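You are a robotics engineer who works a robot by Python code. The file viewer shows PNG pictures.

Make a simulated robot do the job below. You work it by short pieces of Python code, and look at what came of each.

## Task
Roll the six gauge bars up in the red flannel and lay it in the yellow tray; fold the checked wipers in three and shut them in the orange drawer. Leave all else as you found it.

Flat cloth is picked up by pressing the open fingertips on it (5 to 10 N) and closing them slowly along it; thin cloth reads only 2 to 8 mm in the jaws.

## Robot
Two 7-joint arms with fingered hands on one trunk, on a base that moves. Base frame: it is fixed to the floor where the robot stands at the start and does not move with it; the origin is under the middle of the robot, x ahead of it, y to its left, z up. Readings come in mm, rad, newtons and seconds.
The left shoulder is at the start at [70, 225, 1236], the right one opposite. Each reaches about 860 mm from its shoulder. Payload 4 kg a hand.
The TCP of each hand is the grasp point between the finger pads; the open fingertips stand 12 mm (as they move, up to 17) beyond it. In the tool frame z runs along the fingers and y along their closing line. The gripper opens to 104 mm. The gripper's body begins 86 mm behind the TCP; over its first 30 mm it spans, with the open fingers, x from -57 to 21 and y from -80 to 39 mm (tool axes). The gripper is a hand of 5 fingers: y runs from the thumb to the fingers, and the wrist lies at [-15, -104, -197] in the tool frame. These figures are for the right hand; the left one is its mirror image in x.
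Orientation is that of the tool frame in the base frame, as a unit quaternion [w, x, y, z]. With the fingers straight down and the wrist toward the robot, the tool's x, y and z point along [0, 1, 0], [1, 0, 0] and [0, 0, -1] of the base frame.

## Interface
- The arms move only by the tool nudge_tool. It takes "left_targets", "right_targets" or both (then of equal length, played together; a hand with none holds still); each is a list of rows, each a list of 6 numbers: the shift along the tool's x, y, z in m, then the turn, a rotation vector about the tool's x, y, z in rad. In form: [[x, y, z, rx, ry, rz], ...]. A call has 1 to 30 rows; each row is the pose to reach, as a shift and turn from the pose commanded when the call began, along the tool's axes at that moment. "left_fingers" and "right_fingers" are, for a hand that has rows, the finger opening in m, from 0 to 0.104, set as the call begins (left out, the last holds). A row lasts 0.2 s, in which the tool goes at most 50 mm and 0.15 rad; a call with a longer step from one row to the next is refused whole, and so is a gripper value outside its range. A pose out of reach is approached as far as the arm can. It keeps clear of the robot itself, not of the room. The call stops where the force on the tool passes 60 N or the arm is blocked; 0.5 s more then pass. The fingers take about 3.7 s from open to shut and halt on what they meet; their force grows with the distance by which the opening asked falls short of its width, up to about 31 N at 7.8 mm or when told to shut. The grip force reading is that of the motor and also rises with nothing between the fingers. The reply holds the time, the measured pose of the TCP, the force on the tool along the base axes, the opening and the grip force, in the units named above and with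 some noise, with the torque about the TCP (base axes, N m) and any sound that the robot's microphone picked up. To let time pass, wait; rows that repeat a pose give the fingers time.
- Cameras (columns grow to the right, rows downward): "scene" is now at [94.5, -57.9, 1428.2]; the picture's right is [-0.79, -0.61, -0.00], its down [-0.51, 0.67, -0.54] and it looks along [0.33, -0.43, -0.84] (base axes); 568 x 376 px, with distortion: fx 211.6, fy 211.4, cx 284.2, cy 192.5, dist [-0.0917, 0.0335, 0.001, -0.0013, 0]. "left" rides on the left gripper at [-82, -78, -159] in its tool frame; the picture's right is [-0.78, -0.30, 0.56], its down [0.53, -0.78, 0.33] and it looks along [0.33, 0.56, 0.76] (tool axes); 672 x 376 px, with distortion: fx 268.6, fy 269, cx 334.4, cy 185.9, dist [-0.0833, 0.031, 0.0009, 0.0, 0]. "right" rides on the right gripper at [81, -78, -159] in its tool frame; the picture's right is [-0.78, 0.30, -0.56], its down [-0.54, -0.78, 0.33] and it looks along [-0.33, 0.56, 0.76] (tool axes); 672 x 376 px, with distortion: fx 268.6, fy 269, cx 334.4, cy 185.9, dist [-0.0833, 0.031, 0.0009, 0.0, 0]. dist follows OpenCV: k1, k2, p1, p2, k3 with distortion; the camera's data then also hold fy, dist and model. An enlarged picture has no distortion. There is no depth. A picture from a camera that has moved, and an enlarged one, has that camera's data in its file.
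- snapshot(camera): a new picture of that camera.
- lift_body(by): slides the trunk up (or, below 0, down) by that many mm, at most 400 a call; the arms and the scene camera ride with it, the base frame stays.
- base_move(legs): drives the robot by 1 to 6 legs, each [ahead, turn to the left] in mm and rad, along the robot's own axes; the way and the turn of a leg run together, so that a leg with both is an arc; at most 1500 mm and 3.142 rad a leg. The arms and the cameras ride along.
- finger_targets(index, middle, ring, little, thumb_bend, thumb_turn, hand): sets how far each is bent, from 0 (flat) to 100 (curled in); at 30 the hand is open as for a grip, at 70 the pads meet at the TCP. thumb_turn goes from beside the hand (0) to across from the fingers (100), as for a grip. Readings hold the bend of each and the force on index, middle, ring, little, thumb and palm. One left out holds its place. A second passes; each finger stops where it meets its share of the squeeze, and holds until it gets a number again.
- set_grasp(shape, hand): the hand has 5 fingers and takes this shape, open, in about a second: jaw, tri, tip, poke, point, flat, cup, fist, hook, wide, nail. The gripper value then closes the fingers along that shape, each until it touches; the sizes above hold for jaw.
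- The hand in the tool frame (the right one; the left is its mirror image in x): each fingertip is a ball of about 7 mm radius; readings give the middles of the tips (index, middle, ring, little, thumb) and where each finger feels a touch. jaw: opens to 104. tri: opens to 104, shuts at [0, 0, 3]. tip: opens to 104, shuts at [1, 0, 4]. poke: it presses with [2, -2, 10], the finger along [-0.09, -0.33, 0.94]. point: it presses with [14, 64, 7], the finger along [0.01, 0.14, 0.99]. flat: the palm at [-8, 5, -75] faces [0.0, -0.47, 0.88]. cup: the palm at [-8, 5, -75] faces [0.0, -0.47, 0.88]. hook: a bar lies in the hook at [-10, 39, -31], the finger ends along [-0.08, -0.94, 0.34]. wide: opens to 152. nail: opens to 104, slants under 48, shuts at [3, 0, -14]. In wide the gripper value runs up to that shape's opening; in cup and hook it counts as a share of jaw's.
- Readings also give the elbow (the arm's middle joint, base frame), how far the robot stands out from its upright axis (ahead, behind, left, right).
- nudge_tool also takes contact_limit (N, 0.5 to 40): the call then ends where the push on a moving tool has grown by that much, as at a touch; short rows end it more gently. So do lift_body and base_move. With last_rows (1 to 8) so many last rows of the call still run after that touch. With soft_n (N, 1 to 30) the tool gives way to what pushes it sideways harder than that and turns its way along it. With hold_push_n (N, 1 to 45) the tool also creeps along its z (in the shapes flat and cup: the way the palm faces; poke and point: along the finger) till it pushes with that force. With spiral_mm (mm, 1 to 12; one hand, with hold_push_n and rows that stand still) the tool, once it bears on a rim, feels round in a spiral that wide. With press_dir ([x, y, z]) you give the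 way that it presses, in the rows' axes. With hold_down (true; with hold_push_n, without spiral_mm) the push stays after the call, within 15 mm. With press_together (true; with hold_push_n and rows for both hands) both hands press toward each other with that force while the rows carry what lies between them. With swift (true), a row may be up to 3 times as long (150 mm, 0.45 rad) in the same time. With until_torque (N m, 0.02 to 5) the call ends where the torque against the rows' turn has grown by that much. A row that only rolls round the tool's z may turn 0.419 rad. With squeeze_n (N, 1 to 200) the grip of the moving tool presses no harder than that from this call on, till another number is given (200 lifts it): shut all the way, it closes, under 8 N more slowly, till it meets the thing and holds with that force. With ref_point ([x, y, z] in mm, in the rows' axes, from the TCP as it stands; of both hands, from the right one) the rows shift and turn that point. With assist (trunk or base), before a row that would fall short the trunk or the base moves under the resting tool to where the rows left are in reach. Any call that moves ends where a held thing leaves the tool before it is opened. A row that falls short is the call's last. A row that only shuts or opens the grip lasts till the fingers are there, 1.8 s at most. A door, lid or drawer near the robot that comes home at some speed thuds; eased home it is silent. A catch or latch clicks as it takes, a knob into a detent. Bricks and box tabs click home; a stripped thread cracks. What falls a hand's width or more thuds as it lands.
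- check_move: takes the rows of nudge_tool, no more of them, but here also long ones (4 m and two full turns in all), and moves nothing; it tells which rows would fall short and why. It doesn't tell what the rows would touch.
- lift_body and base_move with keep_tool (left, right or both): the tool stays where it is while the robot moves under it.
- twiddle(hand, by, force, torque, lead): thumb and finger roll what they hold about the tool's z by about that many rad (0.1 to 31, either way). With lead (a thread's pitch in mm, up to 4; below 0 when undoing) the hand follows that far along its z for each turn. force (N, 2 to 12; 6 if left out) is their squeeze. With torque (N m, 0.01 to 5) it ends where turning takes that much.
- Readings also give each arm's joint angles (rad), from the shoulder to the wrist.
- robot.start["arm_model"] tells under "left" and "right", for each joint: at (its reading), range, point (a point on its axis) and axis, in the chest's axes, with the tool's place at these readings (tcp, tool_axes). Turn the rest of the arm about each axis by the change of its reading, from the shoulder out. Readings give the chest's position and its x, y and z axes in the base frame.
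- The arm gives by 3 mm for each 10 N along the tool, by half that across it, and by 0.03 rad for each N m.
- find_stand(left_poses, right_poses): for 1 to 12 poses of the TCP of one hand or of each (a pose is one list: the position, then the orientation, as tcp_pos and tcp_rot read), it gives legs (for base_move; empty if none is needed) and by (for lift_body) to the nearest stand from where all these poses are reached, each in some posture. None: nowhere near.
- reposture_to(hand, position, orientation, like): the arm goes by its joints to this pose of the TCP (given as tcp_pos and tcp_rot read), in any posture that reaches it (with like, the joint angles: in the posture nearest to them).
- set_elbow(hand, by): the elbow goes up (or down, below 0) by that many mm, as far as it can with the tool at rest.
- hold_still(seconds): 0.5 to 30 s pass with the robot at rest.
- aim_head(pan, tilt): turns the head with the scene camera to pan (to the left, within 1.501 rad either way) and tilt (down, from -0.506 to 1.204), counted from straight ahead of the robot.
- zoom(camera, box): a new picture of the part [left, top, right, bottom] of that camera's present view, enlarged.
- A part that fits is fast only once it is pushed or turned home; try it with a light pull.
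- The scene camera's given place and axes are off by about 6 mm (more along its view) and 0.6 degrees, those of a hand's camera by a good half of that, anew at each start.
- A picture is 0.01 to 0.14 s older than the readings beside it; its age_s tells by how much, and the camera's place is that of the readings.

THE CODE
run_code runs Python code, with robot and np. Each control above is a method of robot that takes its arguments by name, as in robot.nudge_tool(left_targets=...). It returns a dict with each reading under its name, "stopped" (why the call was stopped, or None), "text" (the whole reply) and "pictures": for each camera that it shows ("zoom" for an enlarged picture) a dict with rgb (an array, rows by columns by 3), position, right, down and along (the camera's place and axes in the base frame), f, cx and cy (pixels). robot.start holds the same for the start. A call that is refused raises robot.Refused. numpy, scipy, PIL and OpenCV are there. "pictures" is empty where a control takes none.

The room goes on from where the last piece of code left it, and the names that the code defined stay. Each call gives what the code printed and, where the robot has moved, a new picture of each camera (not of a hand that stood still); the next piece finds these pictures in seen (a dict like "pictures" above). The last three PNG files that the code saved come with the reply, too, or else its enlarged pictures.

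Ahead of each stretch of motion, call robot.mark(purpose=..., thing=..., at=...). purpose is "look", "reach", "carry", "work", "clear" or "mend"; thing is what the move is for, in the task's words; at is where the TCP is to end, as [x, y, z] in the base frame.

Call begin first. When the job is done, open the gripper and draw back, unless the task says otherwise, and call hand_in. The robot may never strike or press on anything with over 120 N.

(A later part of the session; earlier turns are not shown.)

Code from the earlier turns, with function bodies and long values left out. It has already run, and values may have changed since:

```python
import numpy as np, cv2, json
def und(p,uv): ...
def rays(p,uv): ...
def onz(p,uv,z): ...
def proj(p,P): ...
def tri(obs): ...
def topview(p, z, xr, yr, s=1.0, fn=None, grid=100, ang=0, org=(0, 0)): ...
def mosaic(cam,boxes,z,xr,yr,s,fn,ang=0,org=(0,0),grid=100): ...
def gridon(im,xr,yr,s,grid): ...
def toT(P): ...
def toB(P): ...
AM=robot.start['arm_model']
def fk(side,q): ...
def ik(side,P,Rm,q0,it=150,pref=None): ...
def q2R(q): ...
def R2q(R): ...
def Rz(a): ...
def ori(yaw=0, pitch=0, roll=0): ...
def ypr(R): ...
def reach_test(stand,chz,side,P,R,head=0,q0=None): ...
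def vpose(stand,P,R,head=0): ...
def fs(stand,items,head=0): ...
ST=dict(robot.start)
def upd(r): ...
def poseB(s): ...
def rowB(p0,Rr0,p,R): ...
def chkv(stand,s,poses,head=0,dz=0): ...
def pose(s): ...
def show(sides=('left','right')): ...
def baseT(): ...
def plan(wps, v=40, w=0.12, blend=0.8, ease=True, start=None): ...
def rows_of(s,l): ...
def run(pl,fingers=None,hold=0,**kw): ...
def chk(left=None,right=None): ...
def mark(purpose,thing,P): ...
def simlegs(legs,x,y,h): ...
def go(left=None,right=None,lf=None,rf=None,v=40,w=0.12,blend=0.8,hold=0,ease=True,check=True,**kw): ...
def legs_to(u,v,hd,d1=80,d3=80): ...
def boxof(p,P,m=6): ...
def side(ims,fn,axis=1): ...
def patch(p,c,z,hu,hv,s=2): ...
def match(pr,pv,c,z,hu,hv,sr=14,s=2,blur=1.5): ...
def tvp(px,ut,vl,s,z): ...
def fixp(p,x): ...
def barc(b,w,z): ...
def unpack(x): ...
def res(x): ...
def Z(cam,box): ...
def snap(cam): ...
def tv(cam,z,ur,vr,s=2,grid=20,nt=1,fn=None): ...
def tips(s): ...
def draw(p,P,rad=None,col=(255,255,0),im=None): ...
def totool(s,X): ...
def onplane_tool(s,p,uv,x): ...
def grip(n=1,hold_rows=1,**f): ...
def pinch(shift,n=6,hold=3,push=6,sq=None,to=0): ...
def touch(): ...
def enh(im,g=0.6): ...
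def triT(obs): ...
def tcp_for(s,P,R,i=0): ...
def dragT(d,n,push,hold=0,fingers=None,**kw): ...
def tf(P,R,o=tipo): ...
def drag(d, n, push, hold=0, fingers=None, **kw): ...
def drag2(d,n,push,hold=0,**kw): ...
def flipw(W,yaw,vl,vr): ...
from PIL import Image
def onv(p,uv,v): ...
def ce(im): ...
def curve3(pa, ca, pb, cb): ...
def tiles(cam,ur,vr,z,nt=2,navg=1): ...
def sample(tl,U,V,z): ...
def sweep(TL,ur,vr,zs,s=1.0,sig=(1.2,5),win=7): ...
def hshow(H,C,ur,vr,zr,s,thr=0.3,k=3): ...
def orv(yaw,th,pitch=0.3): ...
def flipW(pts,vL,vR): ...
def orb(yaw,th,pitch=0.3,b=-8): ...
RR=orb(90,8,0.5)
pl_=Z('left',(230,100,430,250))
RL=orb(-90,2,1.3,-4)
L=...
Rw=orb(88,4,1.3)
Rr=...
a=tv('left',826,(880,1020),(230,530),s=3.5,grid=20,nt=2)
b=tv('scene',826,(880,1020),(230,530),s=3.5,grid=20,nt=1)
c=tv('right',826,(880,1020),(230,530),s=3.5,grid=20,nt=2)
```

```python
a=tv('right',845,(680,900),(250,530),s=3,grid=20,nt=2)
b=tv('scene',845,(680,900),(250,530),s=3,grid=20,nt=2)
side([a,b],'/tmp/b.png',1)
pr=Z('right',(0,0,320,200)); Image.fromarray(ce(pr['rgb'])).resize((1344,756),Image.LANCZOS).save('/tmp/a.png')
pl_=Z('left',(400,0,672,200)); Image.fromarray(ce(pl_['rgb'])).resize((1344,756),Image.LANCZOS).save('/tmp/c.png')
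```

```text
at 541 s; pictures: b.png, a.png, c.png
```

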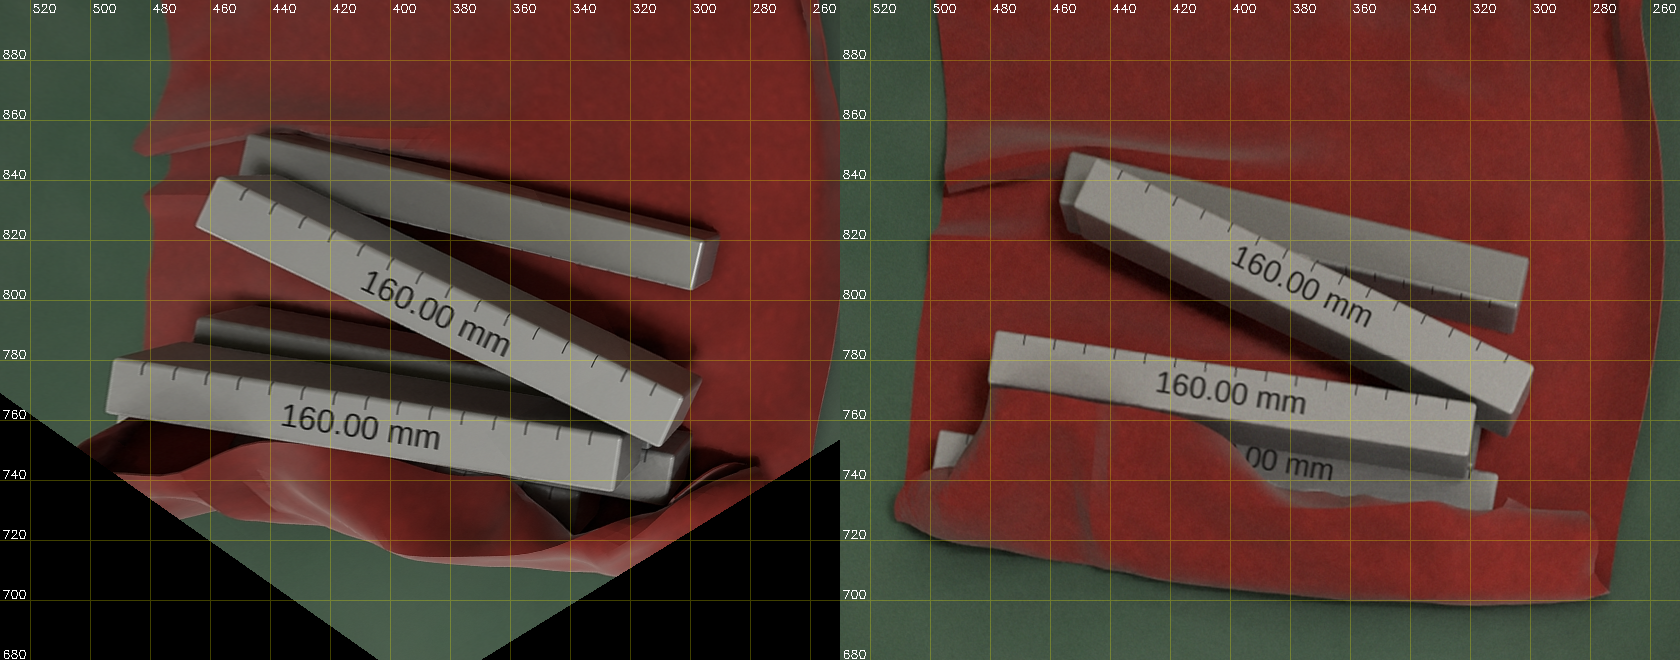

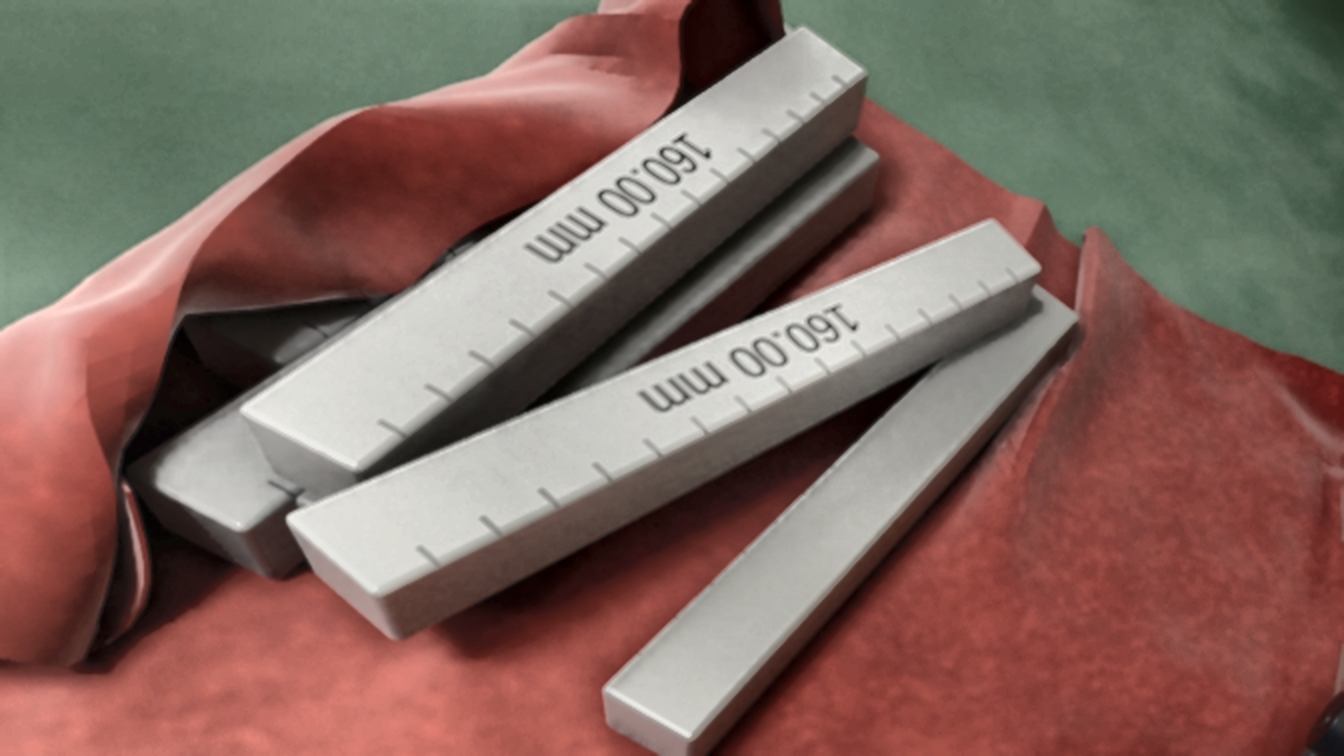

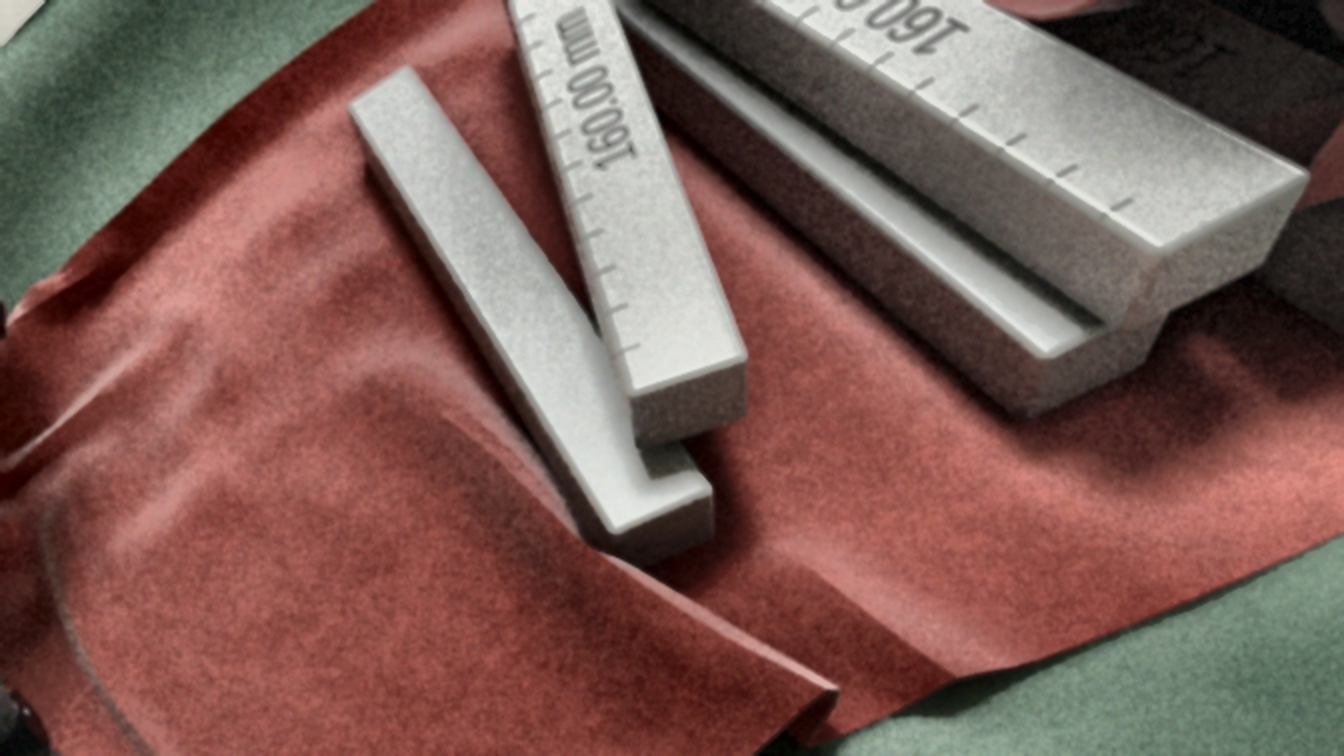

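```python
print(ST.keys()); print(baseT()); print({k:ST[k] for k in ST if 'chest' in k or 'time' in k})
a=tv('scene',852,(960,1320),(80,560),s=2.4,grid=20,nt=2)
Image.fromarray(a).save('/tmp/a.png')
print(robot.start['arm_model']['left'].keys())
```

```text
dict_keys(['stopped', 'text', 'time', 'left_tcp_pos', 'left_tcp_rot', 'left_force', 'left_wrist_torque', 'left_opening', 'left_grasp_force', 'left_shape', 'left_bend', 'left_finger forces', 'left_fingertips', 'left_joint angles', 'left_elbow', 'right_tcp_pos', 'right_tcp_rot', 'right_force', 'right_wrist_torque', 'right_opening', 'right_grasp_force', 'right_shape', 'right_bend', 'right_finger forces', 'right_fingertips', 'right_joint angles', 'right_elbow', 'trunk travel left (down, up)', 'robot x, y, heading', 'stands out', 'chest position', 'chest axes', 'head pan, tilt', 'pictures', 'arm_model', 'left hand out of reach, approached as far as the arm can', "left joints allow a turn about the tool's z of", "right joints allow a turn about the tool's z of", 'left_mean force', 'right_mean force', 'right_touch', 'stopped in row 7 (right hand)', 'stopped in row 6 (right hand)', 'left_touch', 'stopped in row 8 (left hand)', 'stopped in row 16 (right hand)', 'stopped in row 8 (right hand)', 'stopped in row 4 (right hand)', 'stopped in row 3 (left hand)', 'left_still pressing with', 'stopped in row 3 (right hand)'])
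(array([ 360.37,  366.78, 1196.6 ]), np.float64(-2.9803600588833112))
{'time': 538.0, 'chest position': [477.4, 191.0, 1196.6], 'chest axes': [[0.8935, -0.449, -0.0001], [0.449, 0.8935, -0.0002], [0.0001, 0.0001, 1.0]]}
dict_keys(['at', 'range', 'point', 'axis', 'slides', 'tcp', 'tool_axes'])
at 541 s; pictures: a.png
```

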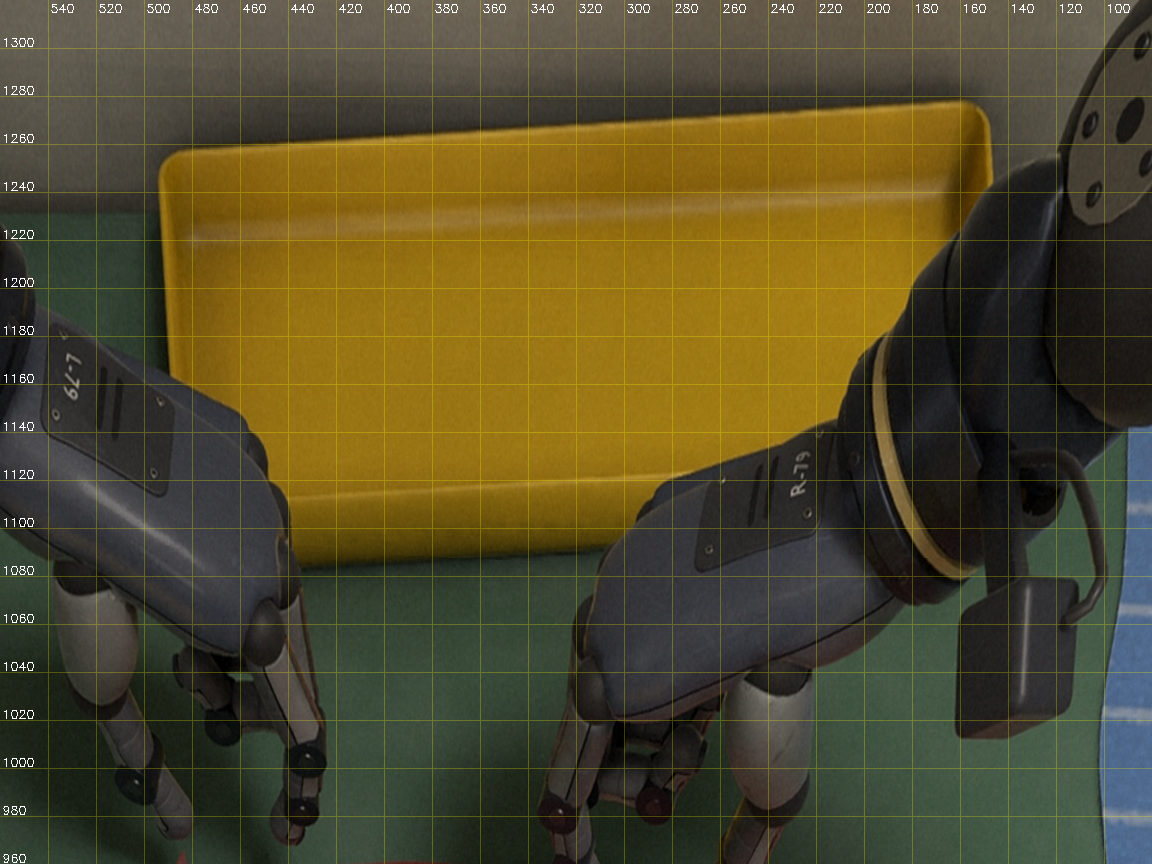

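```python
print(ST['trunk travel left (down, up)'], ST['stands out'])
print(np.round(AM['left']['range'],2).tolist()); print(np.round(AM['left']['point'],0).tolist())
def lean(side,yaw,pitch,l): return ori(yaw,pitch,(l if side=='right' else -l))
tests={
 'trayL':('left',[1125,455,845],orb(-75,-35,0,4)),'trayR':('right',[1143,185,845],orb(75,-35,0,4)),
 'trayL0':('left',[1113,430,845],ori(4,20,0)),'trayR0':('right',[1127,210,845],ori(4,20,0)),
 'pinL':('left',[960,470,833],orv(-90,10,1)),'pinR':('right',[950,310,833],orv(82,10,1)),
 'flipL':('left',[690,480,845],orv(-90,-10,1)),'flipR':('right',[660,330,845],orv(80,-10,1)),
 'flipL2':('left',[690,480,845],orv(-90,20,1)),'flipR2':('right',[660,330,845],orv(80,20,1)),
 'gripL':('left',[775,468,833],lean('left',-8,0,15)),'gripR':('right',[757,347,833],lean('right',-8,0,15)),
 'tuckL':('left',[1130,350,880],lean('left',0,0,15)),'tuckR':('right',[1130,228,880],lean('right',0,0,15)),
 'setL':('left',[1060,350,836],lean('left',0,0,15)),'setR':('right',[1060,228,836],lean('right',0,0,15))}
for su in (360,400):
  for cz in (1100,1196,1280,1350):
    o=[]
    for k,(s,P,R) in tests.items():
        q,ep,er,_=reach_test((su,367),cz,s,P,R,-3,q0=ST[s+'_joint angles'])
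        if ep>1.5 or er>0.01: o.append(f'{k}:{ep:.0f}/{np.degrees(er):.0f}')
    print(su,cz,o)
```

```text
[-691.0, 249.0] [680.0, 270.0, 410.0, 420.0]
[[-1.15, 2.97], [-0.4, 2.57], [-2.57, 2.57], [0.03, 2.51], [-2.86, 2.86], [-2.01, 2.01], [-3.0, 3.0]]
[[70.0, 155.0, 0.0], [70.0, 225.0, 0.0], [52.0, 220.0, -97.0], [21.0, 191.0, -325.0], [80.0, 114.0, -294.0], [198.0, -26.0, -190.0], [231.0, -26.0, -234.0]]
360 1100 ['flipL:9/2', 'flipR:20/3']
360 1196 ['trayR:2/0']
360 1280 ['trayR:36/1', 'tuckL:3/0', 'tuckR:2/0']
360 1350 ['trayL:14/1', 'trayR:72/1', 'trayR0:11/0', 'pinL:10/1', 'pinR:11/1', 'tuckL:34/1', 'tuckR:33/1']
400 1100 ['flipL:51/9', 'flipR:64/11', 'gripL:29/5']
400 1196 ['flipR:4/0']
400 1280 []
400 1350 ['trayR:35/0']
at 541 s; pictures: none, as the robot has not moved
```

```python
mark('mend','yellow tray',[1121,314,845])
RLt=ori(-28+3.6,9,0); RRt=ori(28+3.6,9,0)
L=[([1030,450,895],ori(-65,5,0)),([1113,424,885],RLt)]
Rr=[([1020,250,900],ori(60,5,0)),([1127,205,885],RRt)]
r=go(L,Rr,v=40,w=0.14)
show(['left','right']);print(tips('left').round(0)[[0,4]],tips('right').round(0)[[0,4]])
a=tv('left',852,(1060,1300),(120,520),s=2.4,grid=20,nt=2)
b=tv('right',852,(1060,1300),(120,520),s=2.4,grid=20,nt=2)
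side([a,b],'/tmp/b.png',0)
```

```text
t 543.5 stopped None
left [1113.6  423.1  885.1] ypr [-24.5   8.7  -0.1] open 33.5 grip 0.0 F [-1.1 -0.8 -0.8] ff [0.1, 0.0, 0.1, 0.0, 0.0, 0.0] elb [ 727.  640. 1038.] q [1.01, 0.25, -0.83, 1.0, 0.7, -0.91, 0.15]
right [1127.4  204.5  885.4] ypr [31.7  9.4  0.1] open 32.4 grip 0.0 F [-0.9 -0.  -1.1] ff [0.0, 0.1, 0.1, 0.0, 0.1, 0.0] elb [ 739.   60. 1182.] q [1.56, 0.23, -2.28, 0.68, -0.45, 0.41, 2.44]
  > left joints allow a turn about the tool's z of: [0.698, -1.396]
  > right joints allow a turn about the tool's z of: [0.175, -0.175]
[[1135.  413.  885.]
 [1093.  433.  879.]] [[1146.  218.  885.]
 [1107.  192.  879.]]
at 544 s; pictures: scene, right, left, b.png
```

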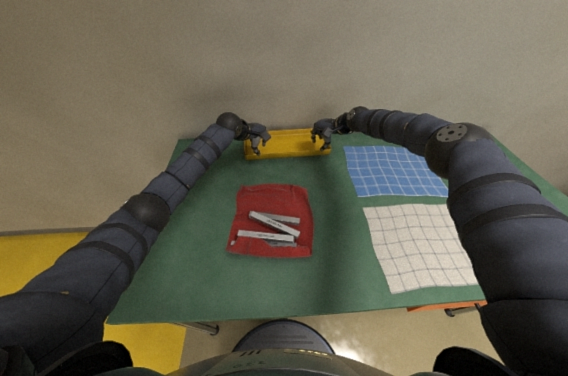

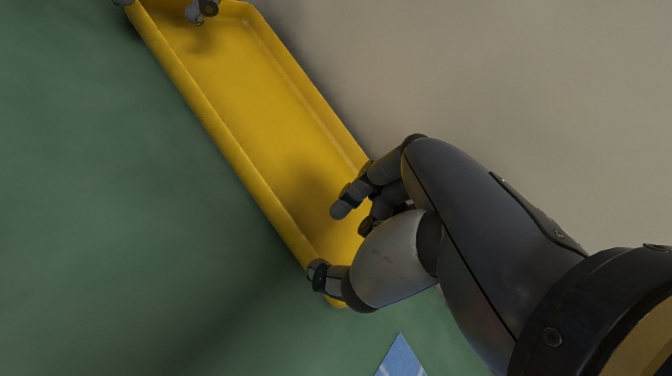

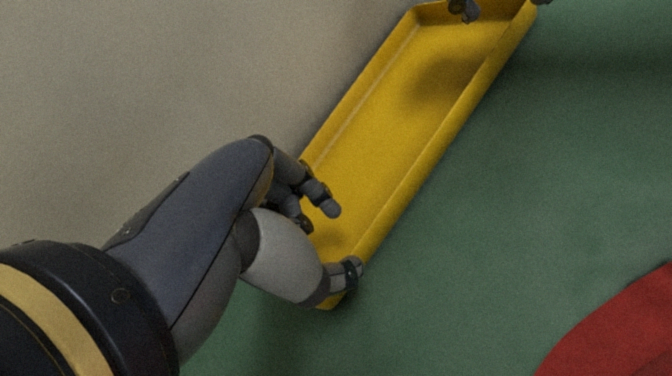

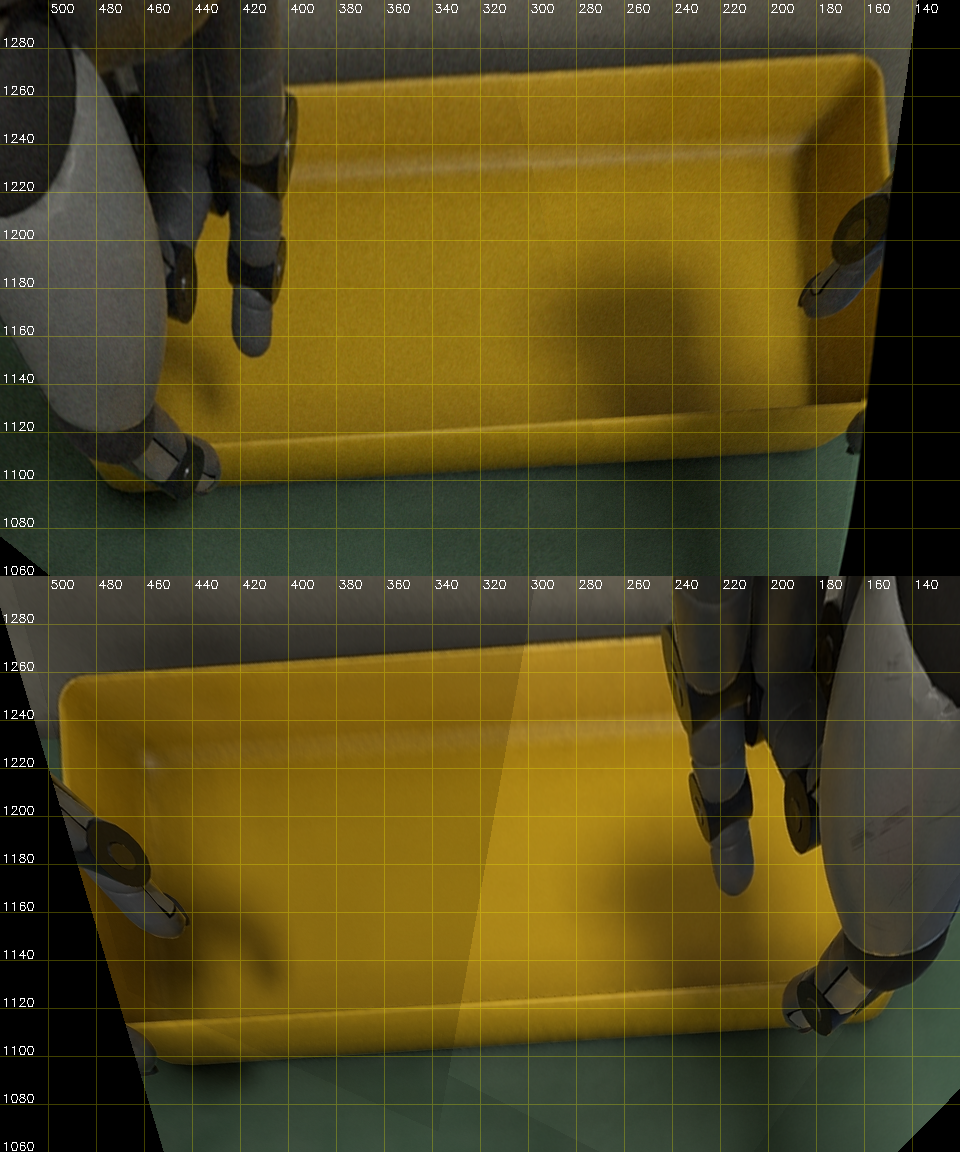

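```python
r=go([([1118,423.5,846],RLt)],[([1131,204.5,846],RRt)],v=20,lf=26,rf=26)
r=grip(n=4,left=0,right=0,squeeze_n=8)
show(['left','right'])
mark('mend','yellow tray',[1001,288,846])
if not r['stopped']:
    r=go([([1001,397.5,846.5],ori(-28,9,0))],[([1001,178.3,846.5],ori(28,9,0))],v=20)
show(['left','right'])
a=tv('scene',852,(900,1200),(80,520),s=2.4,grid=20,nt=2)
Image.fromarray(a).save('/tmp/a.png')
```

```text
t 547.4 stopped None
left [1117.7  424.1  845.1] ypr [-24.6   9.1   0.1] open 4.3 grip 5.1 F [1.5 0.  1.7] ff [3.5, 0.0, 0.0, 0.1, 3.2, 0.0] elb [ 722.  631. 1027.] q [0.98, 0.22, -0.83, 0.91, 0.69, -0.8, 0.1]
right [1130.6  203.7  846.1] ypr [31.3  8.7 -0.2] open 5.9 grip 8.2 F [-0.8  0.8  0. ] ff [5.3, 0.0, 0.0, 0.0, 5.7, 0.0] elb [ 739.   79. 1139.] q [1.43, 0.18, -2.14, 0.51, -0.55, 0.46, 2.4]
  > left joints allow a turn about the tool's z of: [0.698, -1.396]
  > right joints allow a turn about the tool's z of: [0.175, -0.175]
t 549.7 stopped None
left [1001.5  398.   845.7] ypr [-27.5   8.9   0.4] open 4.3 grip 8.1 F [1.6 2.7 0.3] ff [6.5, 0.0, 0.0, 0.0, 6.3, 0.0] elb [669. 687. 978.] q [0.75, 0.39, -0.87, 1.52, 0.5, -1.02, 0.4]
right [1001.7  177.7  846.4] ypr [28.1  9.1 -0. ] open 5.5 grip 7.9 F [ 0.1 -2.2  0.3] ff [5.8, 0.0, 0.0, 0.0, 6.1, 0.0] elb [ 707.  -15. 1247.] q [1.8, 0.47, -2.56, 1.46, -0.01, -0.13, 2.12]
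  > left joints allow a turn about the tool's z of: [1.745, -2.094]
  > right joints allow a turn about the tool's z of: [2.793, -1.571]
at 550 s; pictures: scene, right, left, a.png
```

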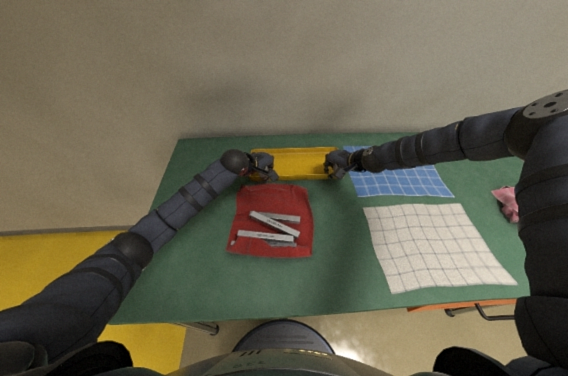

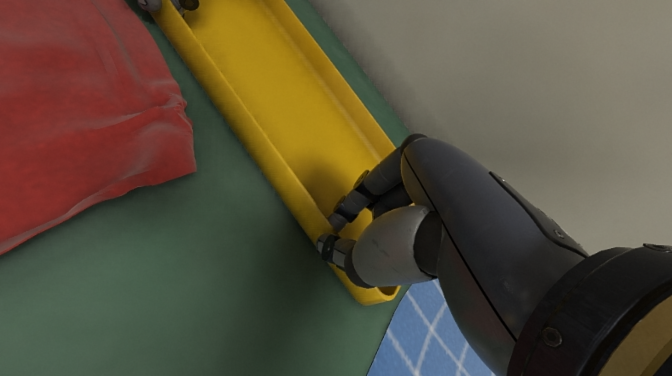

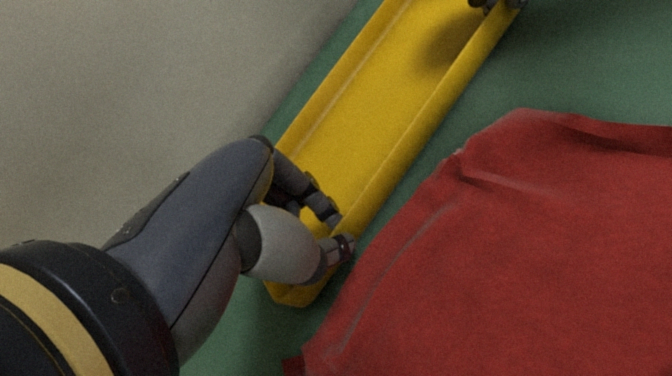

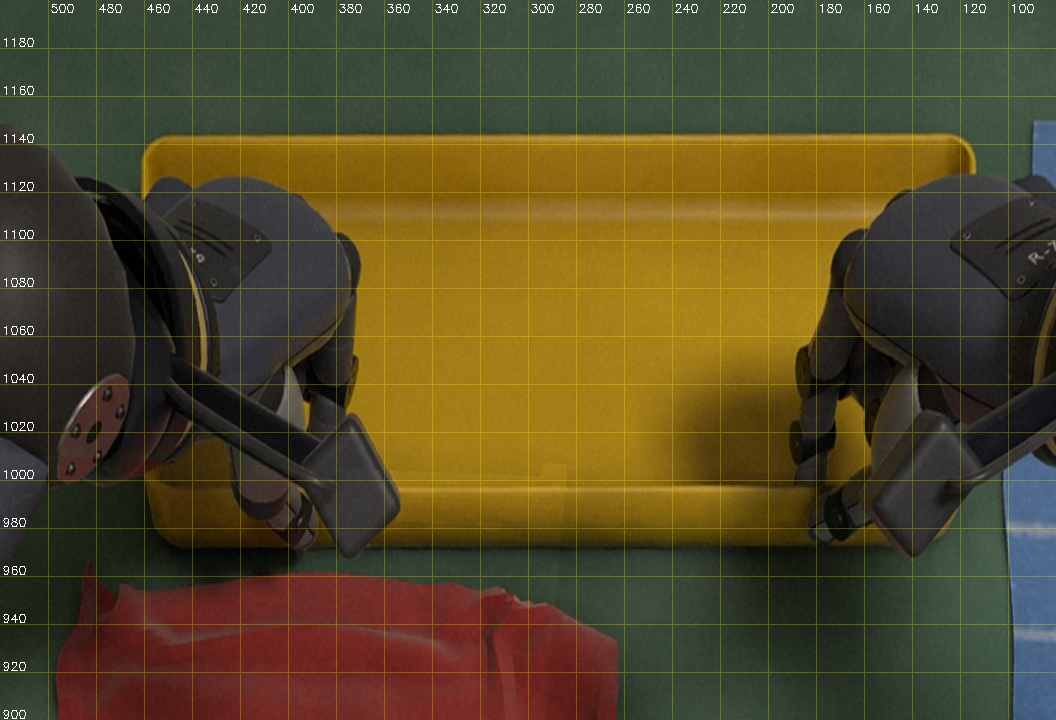

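```python
mark('mend','gauge bars',[858,378,850])
r=grip(n=2,left=26,right=26)
RL=orv(-92,12,1.3); RR=orb(90,8,0.5,-11)
L=[([1001,398,880],ori(-32,8,0)),([975,445,885],ori(-70,3,0)),([962,464,872],RL),([958,466,852],RL)]
Rr=[([1001,178,882],ori(32,8,0)),([920,260,895],ori(60,3,0)),([862,365,885],RR),([858,378,856],RR)]
r=go(L,Rr,lf=32,rf=32,v=[20,35,35,18],w=0.14)
show(['left','right']);print(tips('left').round(0)[[0,4]],tips('right').round(0)[[0,4]])
a=tv('right',840,(690,900),(250,520),s=3,grid=20,nt=2)
b=tv('right',857,(690,900),(250,520),s=3,grid=20,nt=2)
side([a,b],'/tmp/b.png',1)
a=tv('left',825,(880,1020),(380,540),s=5,grid=20,nt=2,fn='/tmp/a.png')
```

```text
t 557.3 stopped None
left [958.2 465.5 851.2] ypr [-92.    1.9 -11.8] open 33.5 grip 0.1 F [0.3 0.6 0.9] ff [0.0, 0.1, 0.1, 0.0, 0.1, 0.0] elb [ 723.  676. 1047.] q [1.03, 0.36, -0.87, 0.88, 1.59, -1.52, -1.17]
right [857.8 377.6 855.8] ypr [78.8  0.2  7.9] open 33.9 grip 0.1 F [ 0.2 -0.5 -0.2] ff [0.0, 0.0, 0.0, 0.0, 0.0, 0.0] elb [ 691.   18. 1053.] q [1.08, 0.38, -1.31, 1.48, 1.51, -1.04, -0.45]
  > left joints allow a turn about the tool's z of: [0.349, -3.491]
  > right joints allow a turn about the tool's z of: [3.491, -1.745]
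[[956. 443. 848.]
 [958. 489. 848.]] [[861. 401. 852.]
 [853. 355. 852.]]
at 557 s; pictures: scene, right, left, b.png, a.png
```

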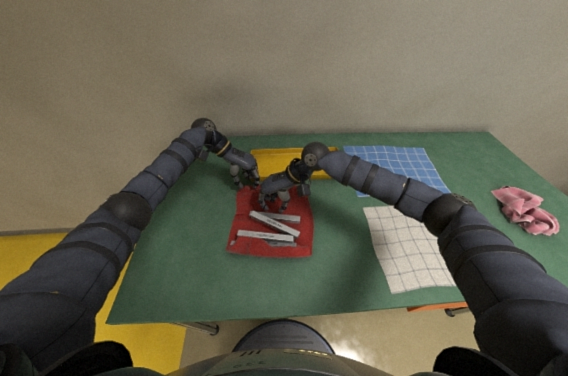

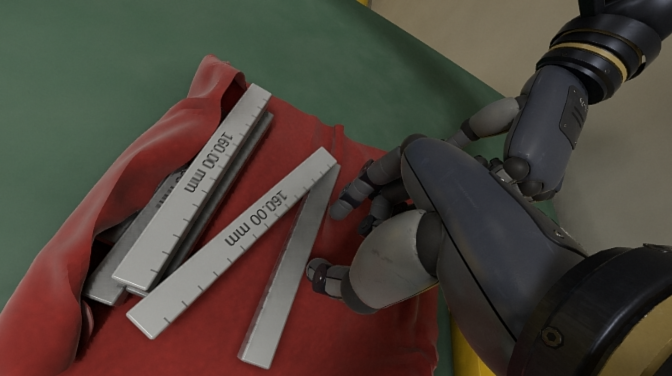

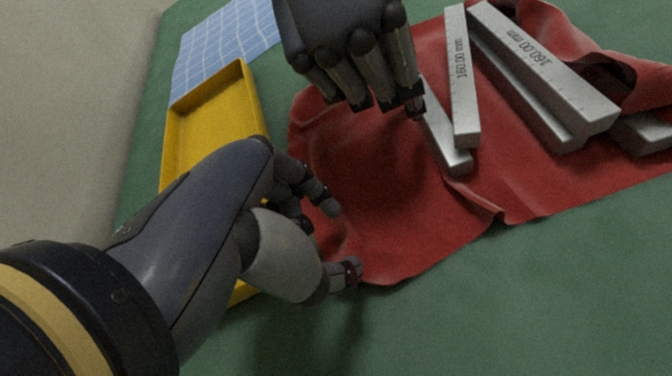

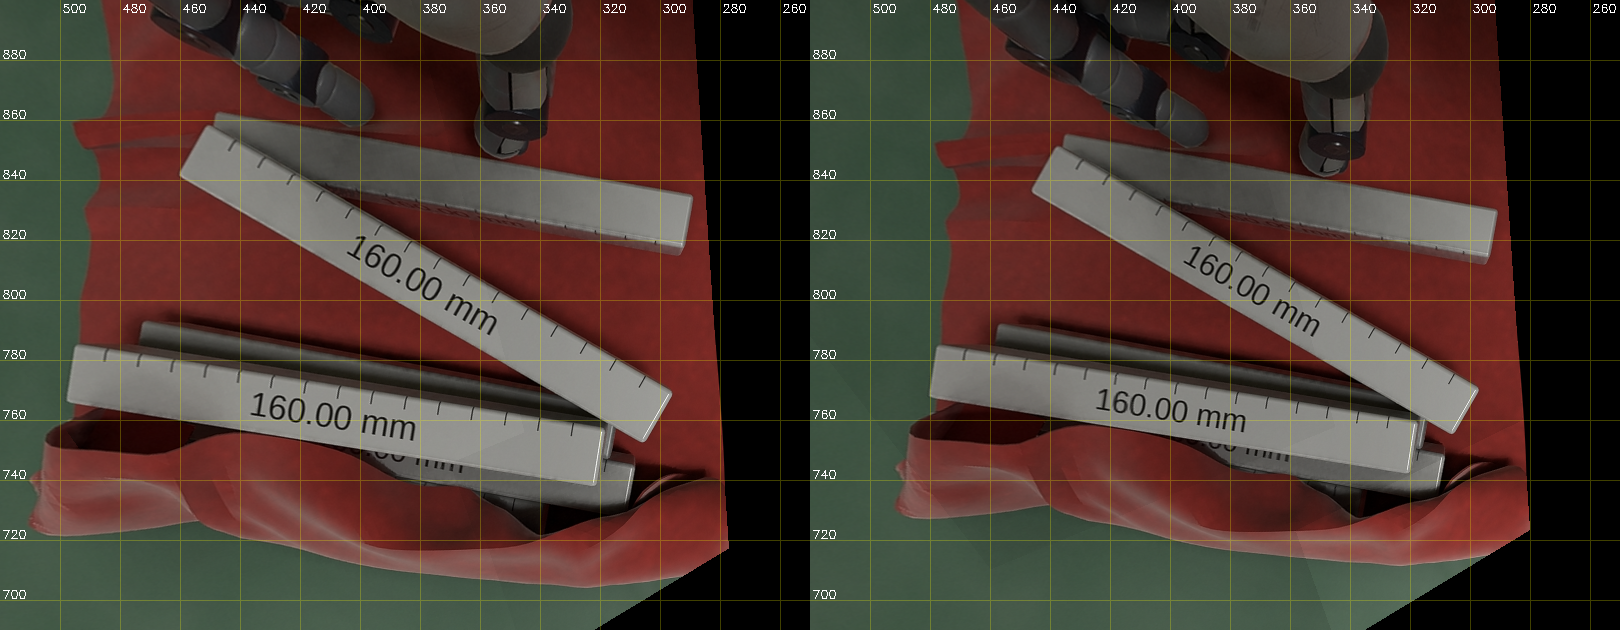

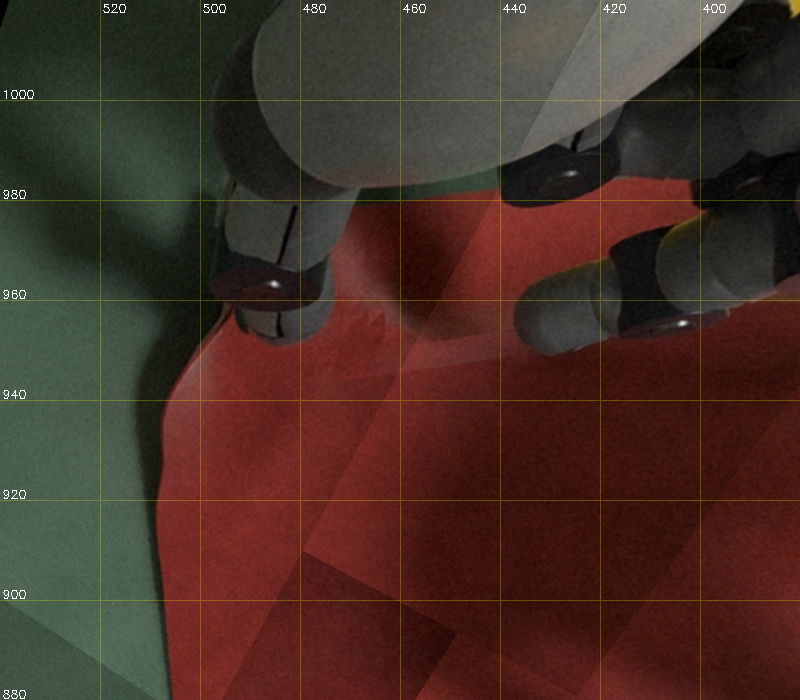

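```python
mark('mend','gauge bars',[806,403,838.5])
RR=orb(90,8,0.5,-10)
r=go([([958,466,836],RL)],[([863,377,838.5],RR)],rf=68,v=8,hold=1)
p,R=pose('left');pd=R.T@np.array([0,0,-1.])
r=upd(robot.nudge_tool(left_targets=[[0,0,0,0,0,0]]*3,hold_push_n=6,press_dir=[float(x) for x in pd],hold_down=True))
r=go(None,[([857,378,838.5],RR),([806,403,838.5],orb(90,8,0.5,-9.5))],v=7)
show(['left','right']);print(tips('right').round(0)[[0,4]])
a=tv('right',840,(670,880),(250,520),s=3,grid=20,nt=1)
b=tv('right',857,(670,880),(250,520),s=3,grid=20,nt=1)
side([a,b],'/tmp/b.png',1)
```

```text
t 562.5 stopped None
left [958.8 465.3 831.8] ypr [-91.6   1.7 -12. ] open 21.4 grip 0.8 F [-0.5 -0.8  6.6] ff [0.0, 0.0, 0.0, 0.1, 4.3, 0.0] elb [ 722.  669. 1042.] q [1.02, 0.34, -0.87, 0.82, 1.58, -1.5, -1.21]
right [806.5 402.3 839.2] ypr [80.4  0.3  7.8] open 69.4 grip 0.0 F [ 2.6 -2.5  1.1] ff [0.8, 0.0, 0.0, 0.0, 2.0, 0.0] elb [ 685.   18. 1042.] q [1.04, 0.39, -1.38, 1.63, 1.4, -0.98, -0.32]
  > right joints allow a turn about the tool's z of: [3.142, -2.618]
[[813. 443. 835.]
 [799. 361. 835.]]
at 563 s; pictures: scene, right, left, b.png
```

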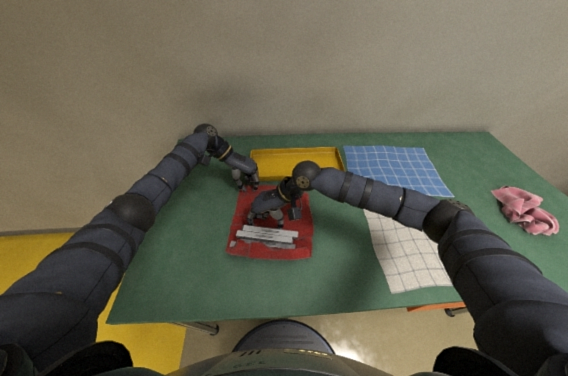

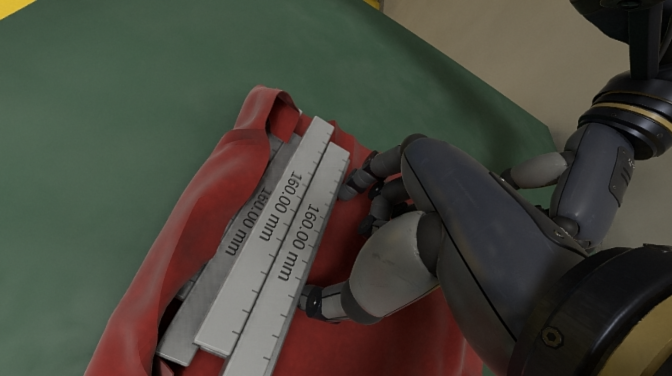

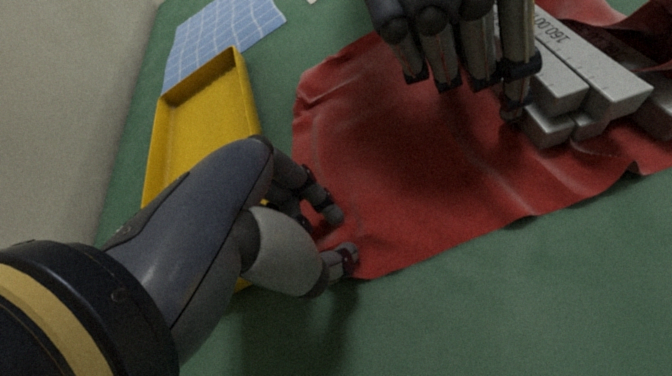

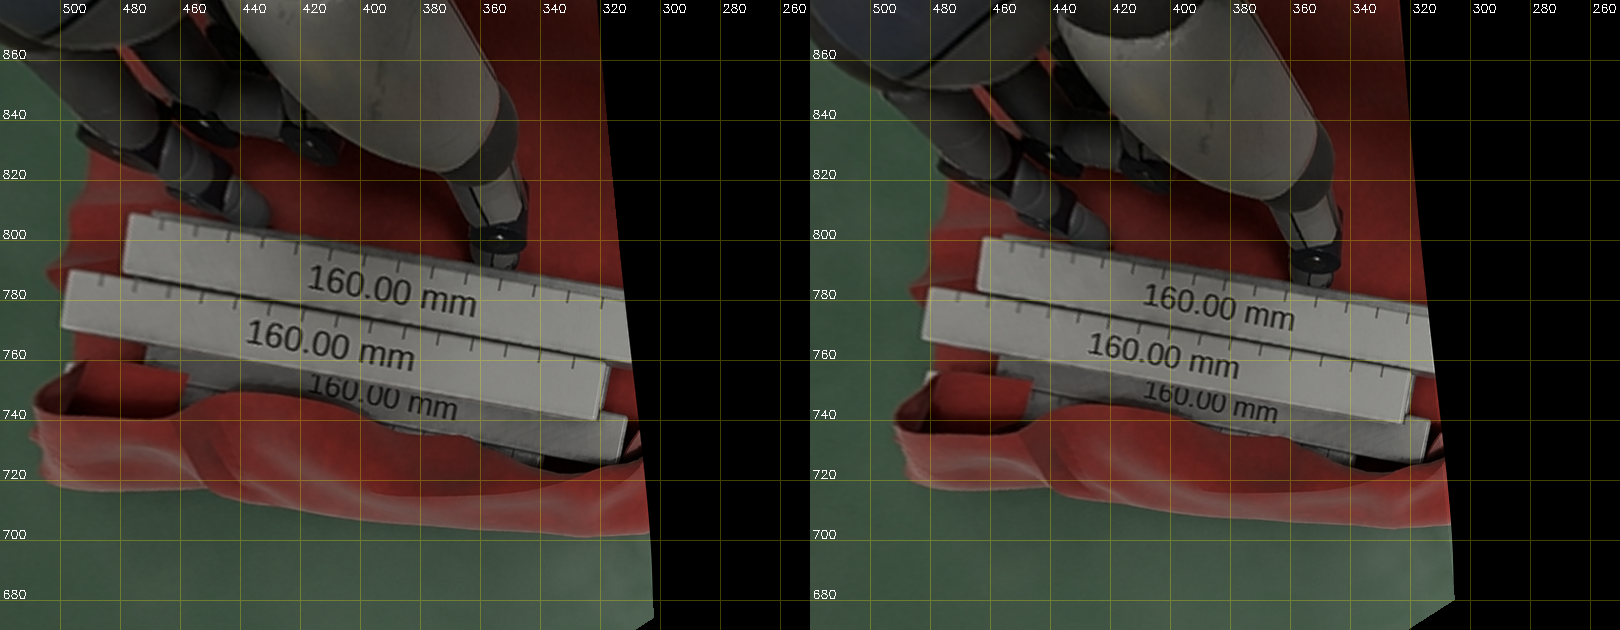

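```python
RR=orb(90,8,0.5,-9.5)
r=go(None,[([808,402,841],RR),([808,402,853.5],RR),([793,404.5,853.5],RR)],v=[8,12,6],blend=0.4,rf=73)
print(r['stopped'])
mark('reach','red flannel',[952,312,836])
RP=orv(84,12,1.3)
r=go(None,[([805,402,860],RR),([850,350,880],RR),([940,314,872],RP),([952,312,850],RP)],v=[15,35,35,20],rf=77,blend=0.5)
show(['left','right'])
a=tv('scene',850,(670,880),(250,530),s=3,grid=20,nt=1)
b=tv('right',826,(880,1020),(230,400),s=4.5,grid=20,nt=1)
side([a,b],'/tmp/b.png',1)
```

```text
None
t 569.8 stopped None
left [958.7 465.3 832. ] ypr [-91.6   1.7 -12. ] open 20.7 grip 0.4 F [-0.5 -1.2  6.4] ff [0.1, 0.0, 0.1, 0.0, 3.9, 0.0] elb [ 722.  669. 1042.] q [1.02, 0.34, -0.87, 0.82, 1.58, -1.5, -1.21]
right [951.6 312.3 850.6] ypr [83.7  0.1 11.7] open 78.4 grip 0.0 F [ 1.7 -0.1  0.5] ff [0.0, 0.1, 0.1, 0.0, 0.0, 0.0] elb [ 716.   68. 1072.] q [1.16, 0.22, -1.2, 0.84, 1.75, -1.29, -1.0]
  > right joints allow a turn about the tool's z of: [2.967, -0.349]
at 570 s; pictures: scene, right, b.png
```

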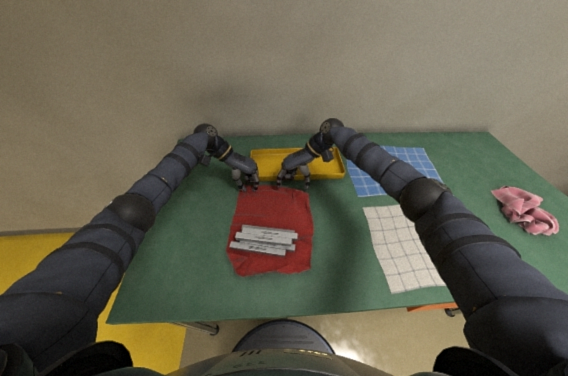

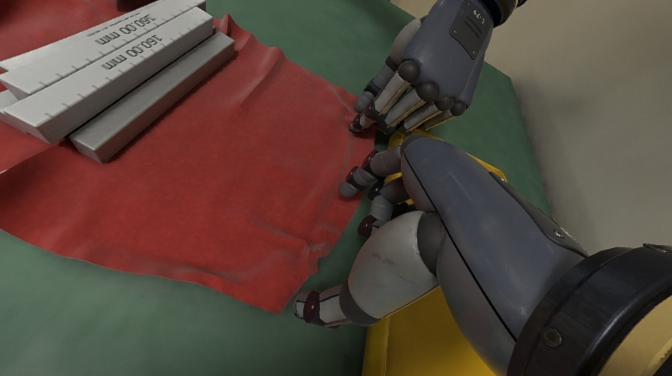

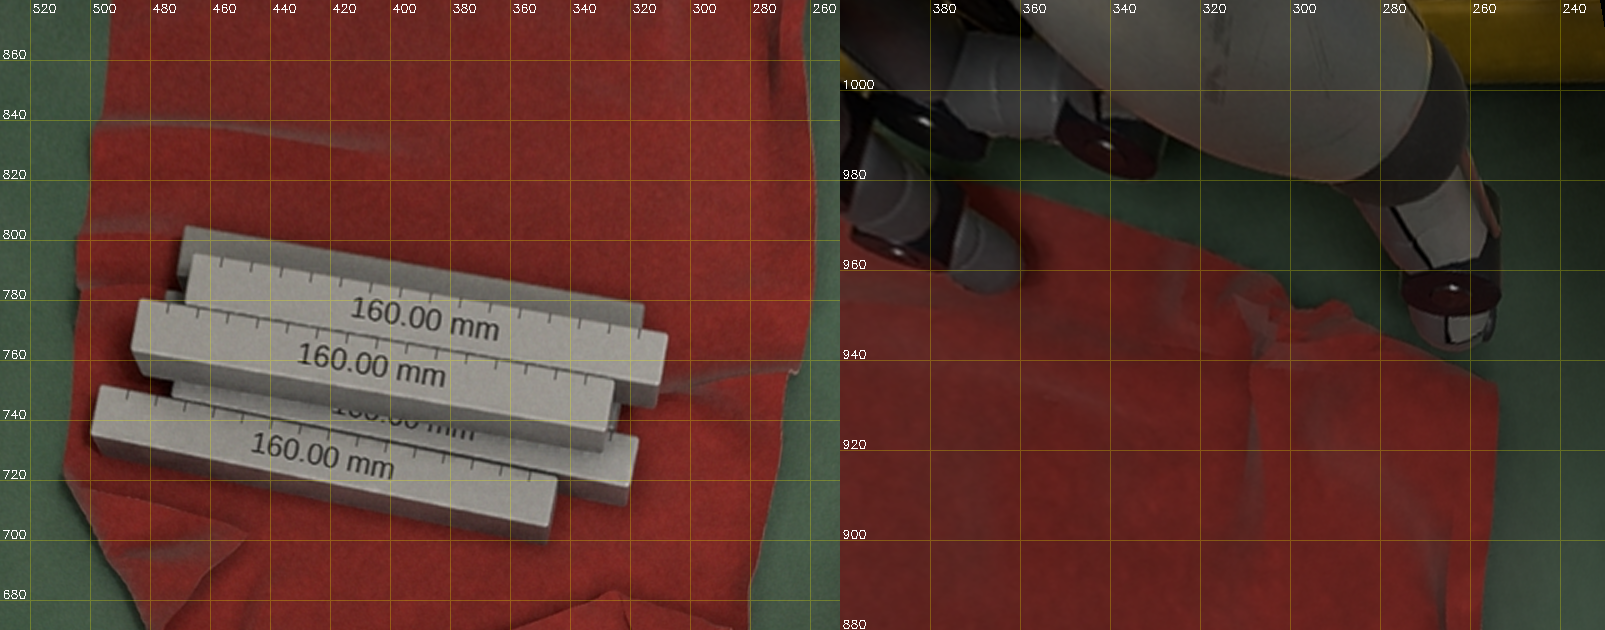

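```python
a=tv('scene',824,(590,1000),(230,550),s=3,grid=20,nt=3)
Image.fromarray(ce(a)).save('/tmp/a.png')
pl_=Z('left',(440,0,672,200)); Image.fromarray(ce(pl_['rgb'])).resize((1344,756),Image.LANCZOS).save('/tmp/c.png')
```

```text
at 570 s; pictures: a.png, c.png
```

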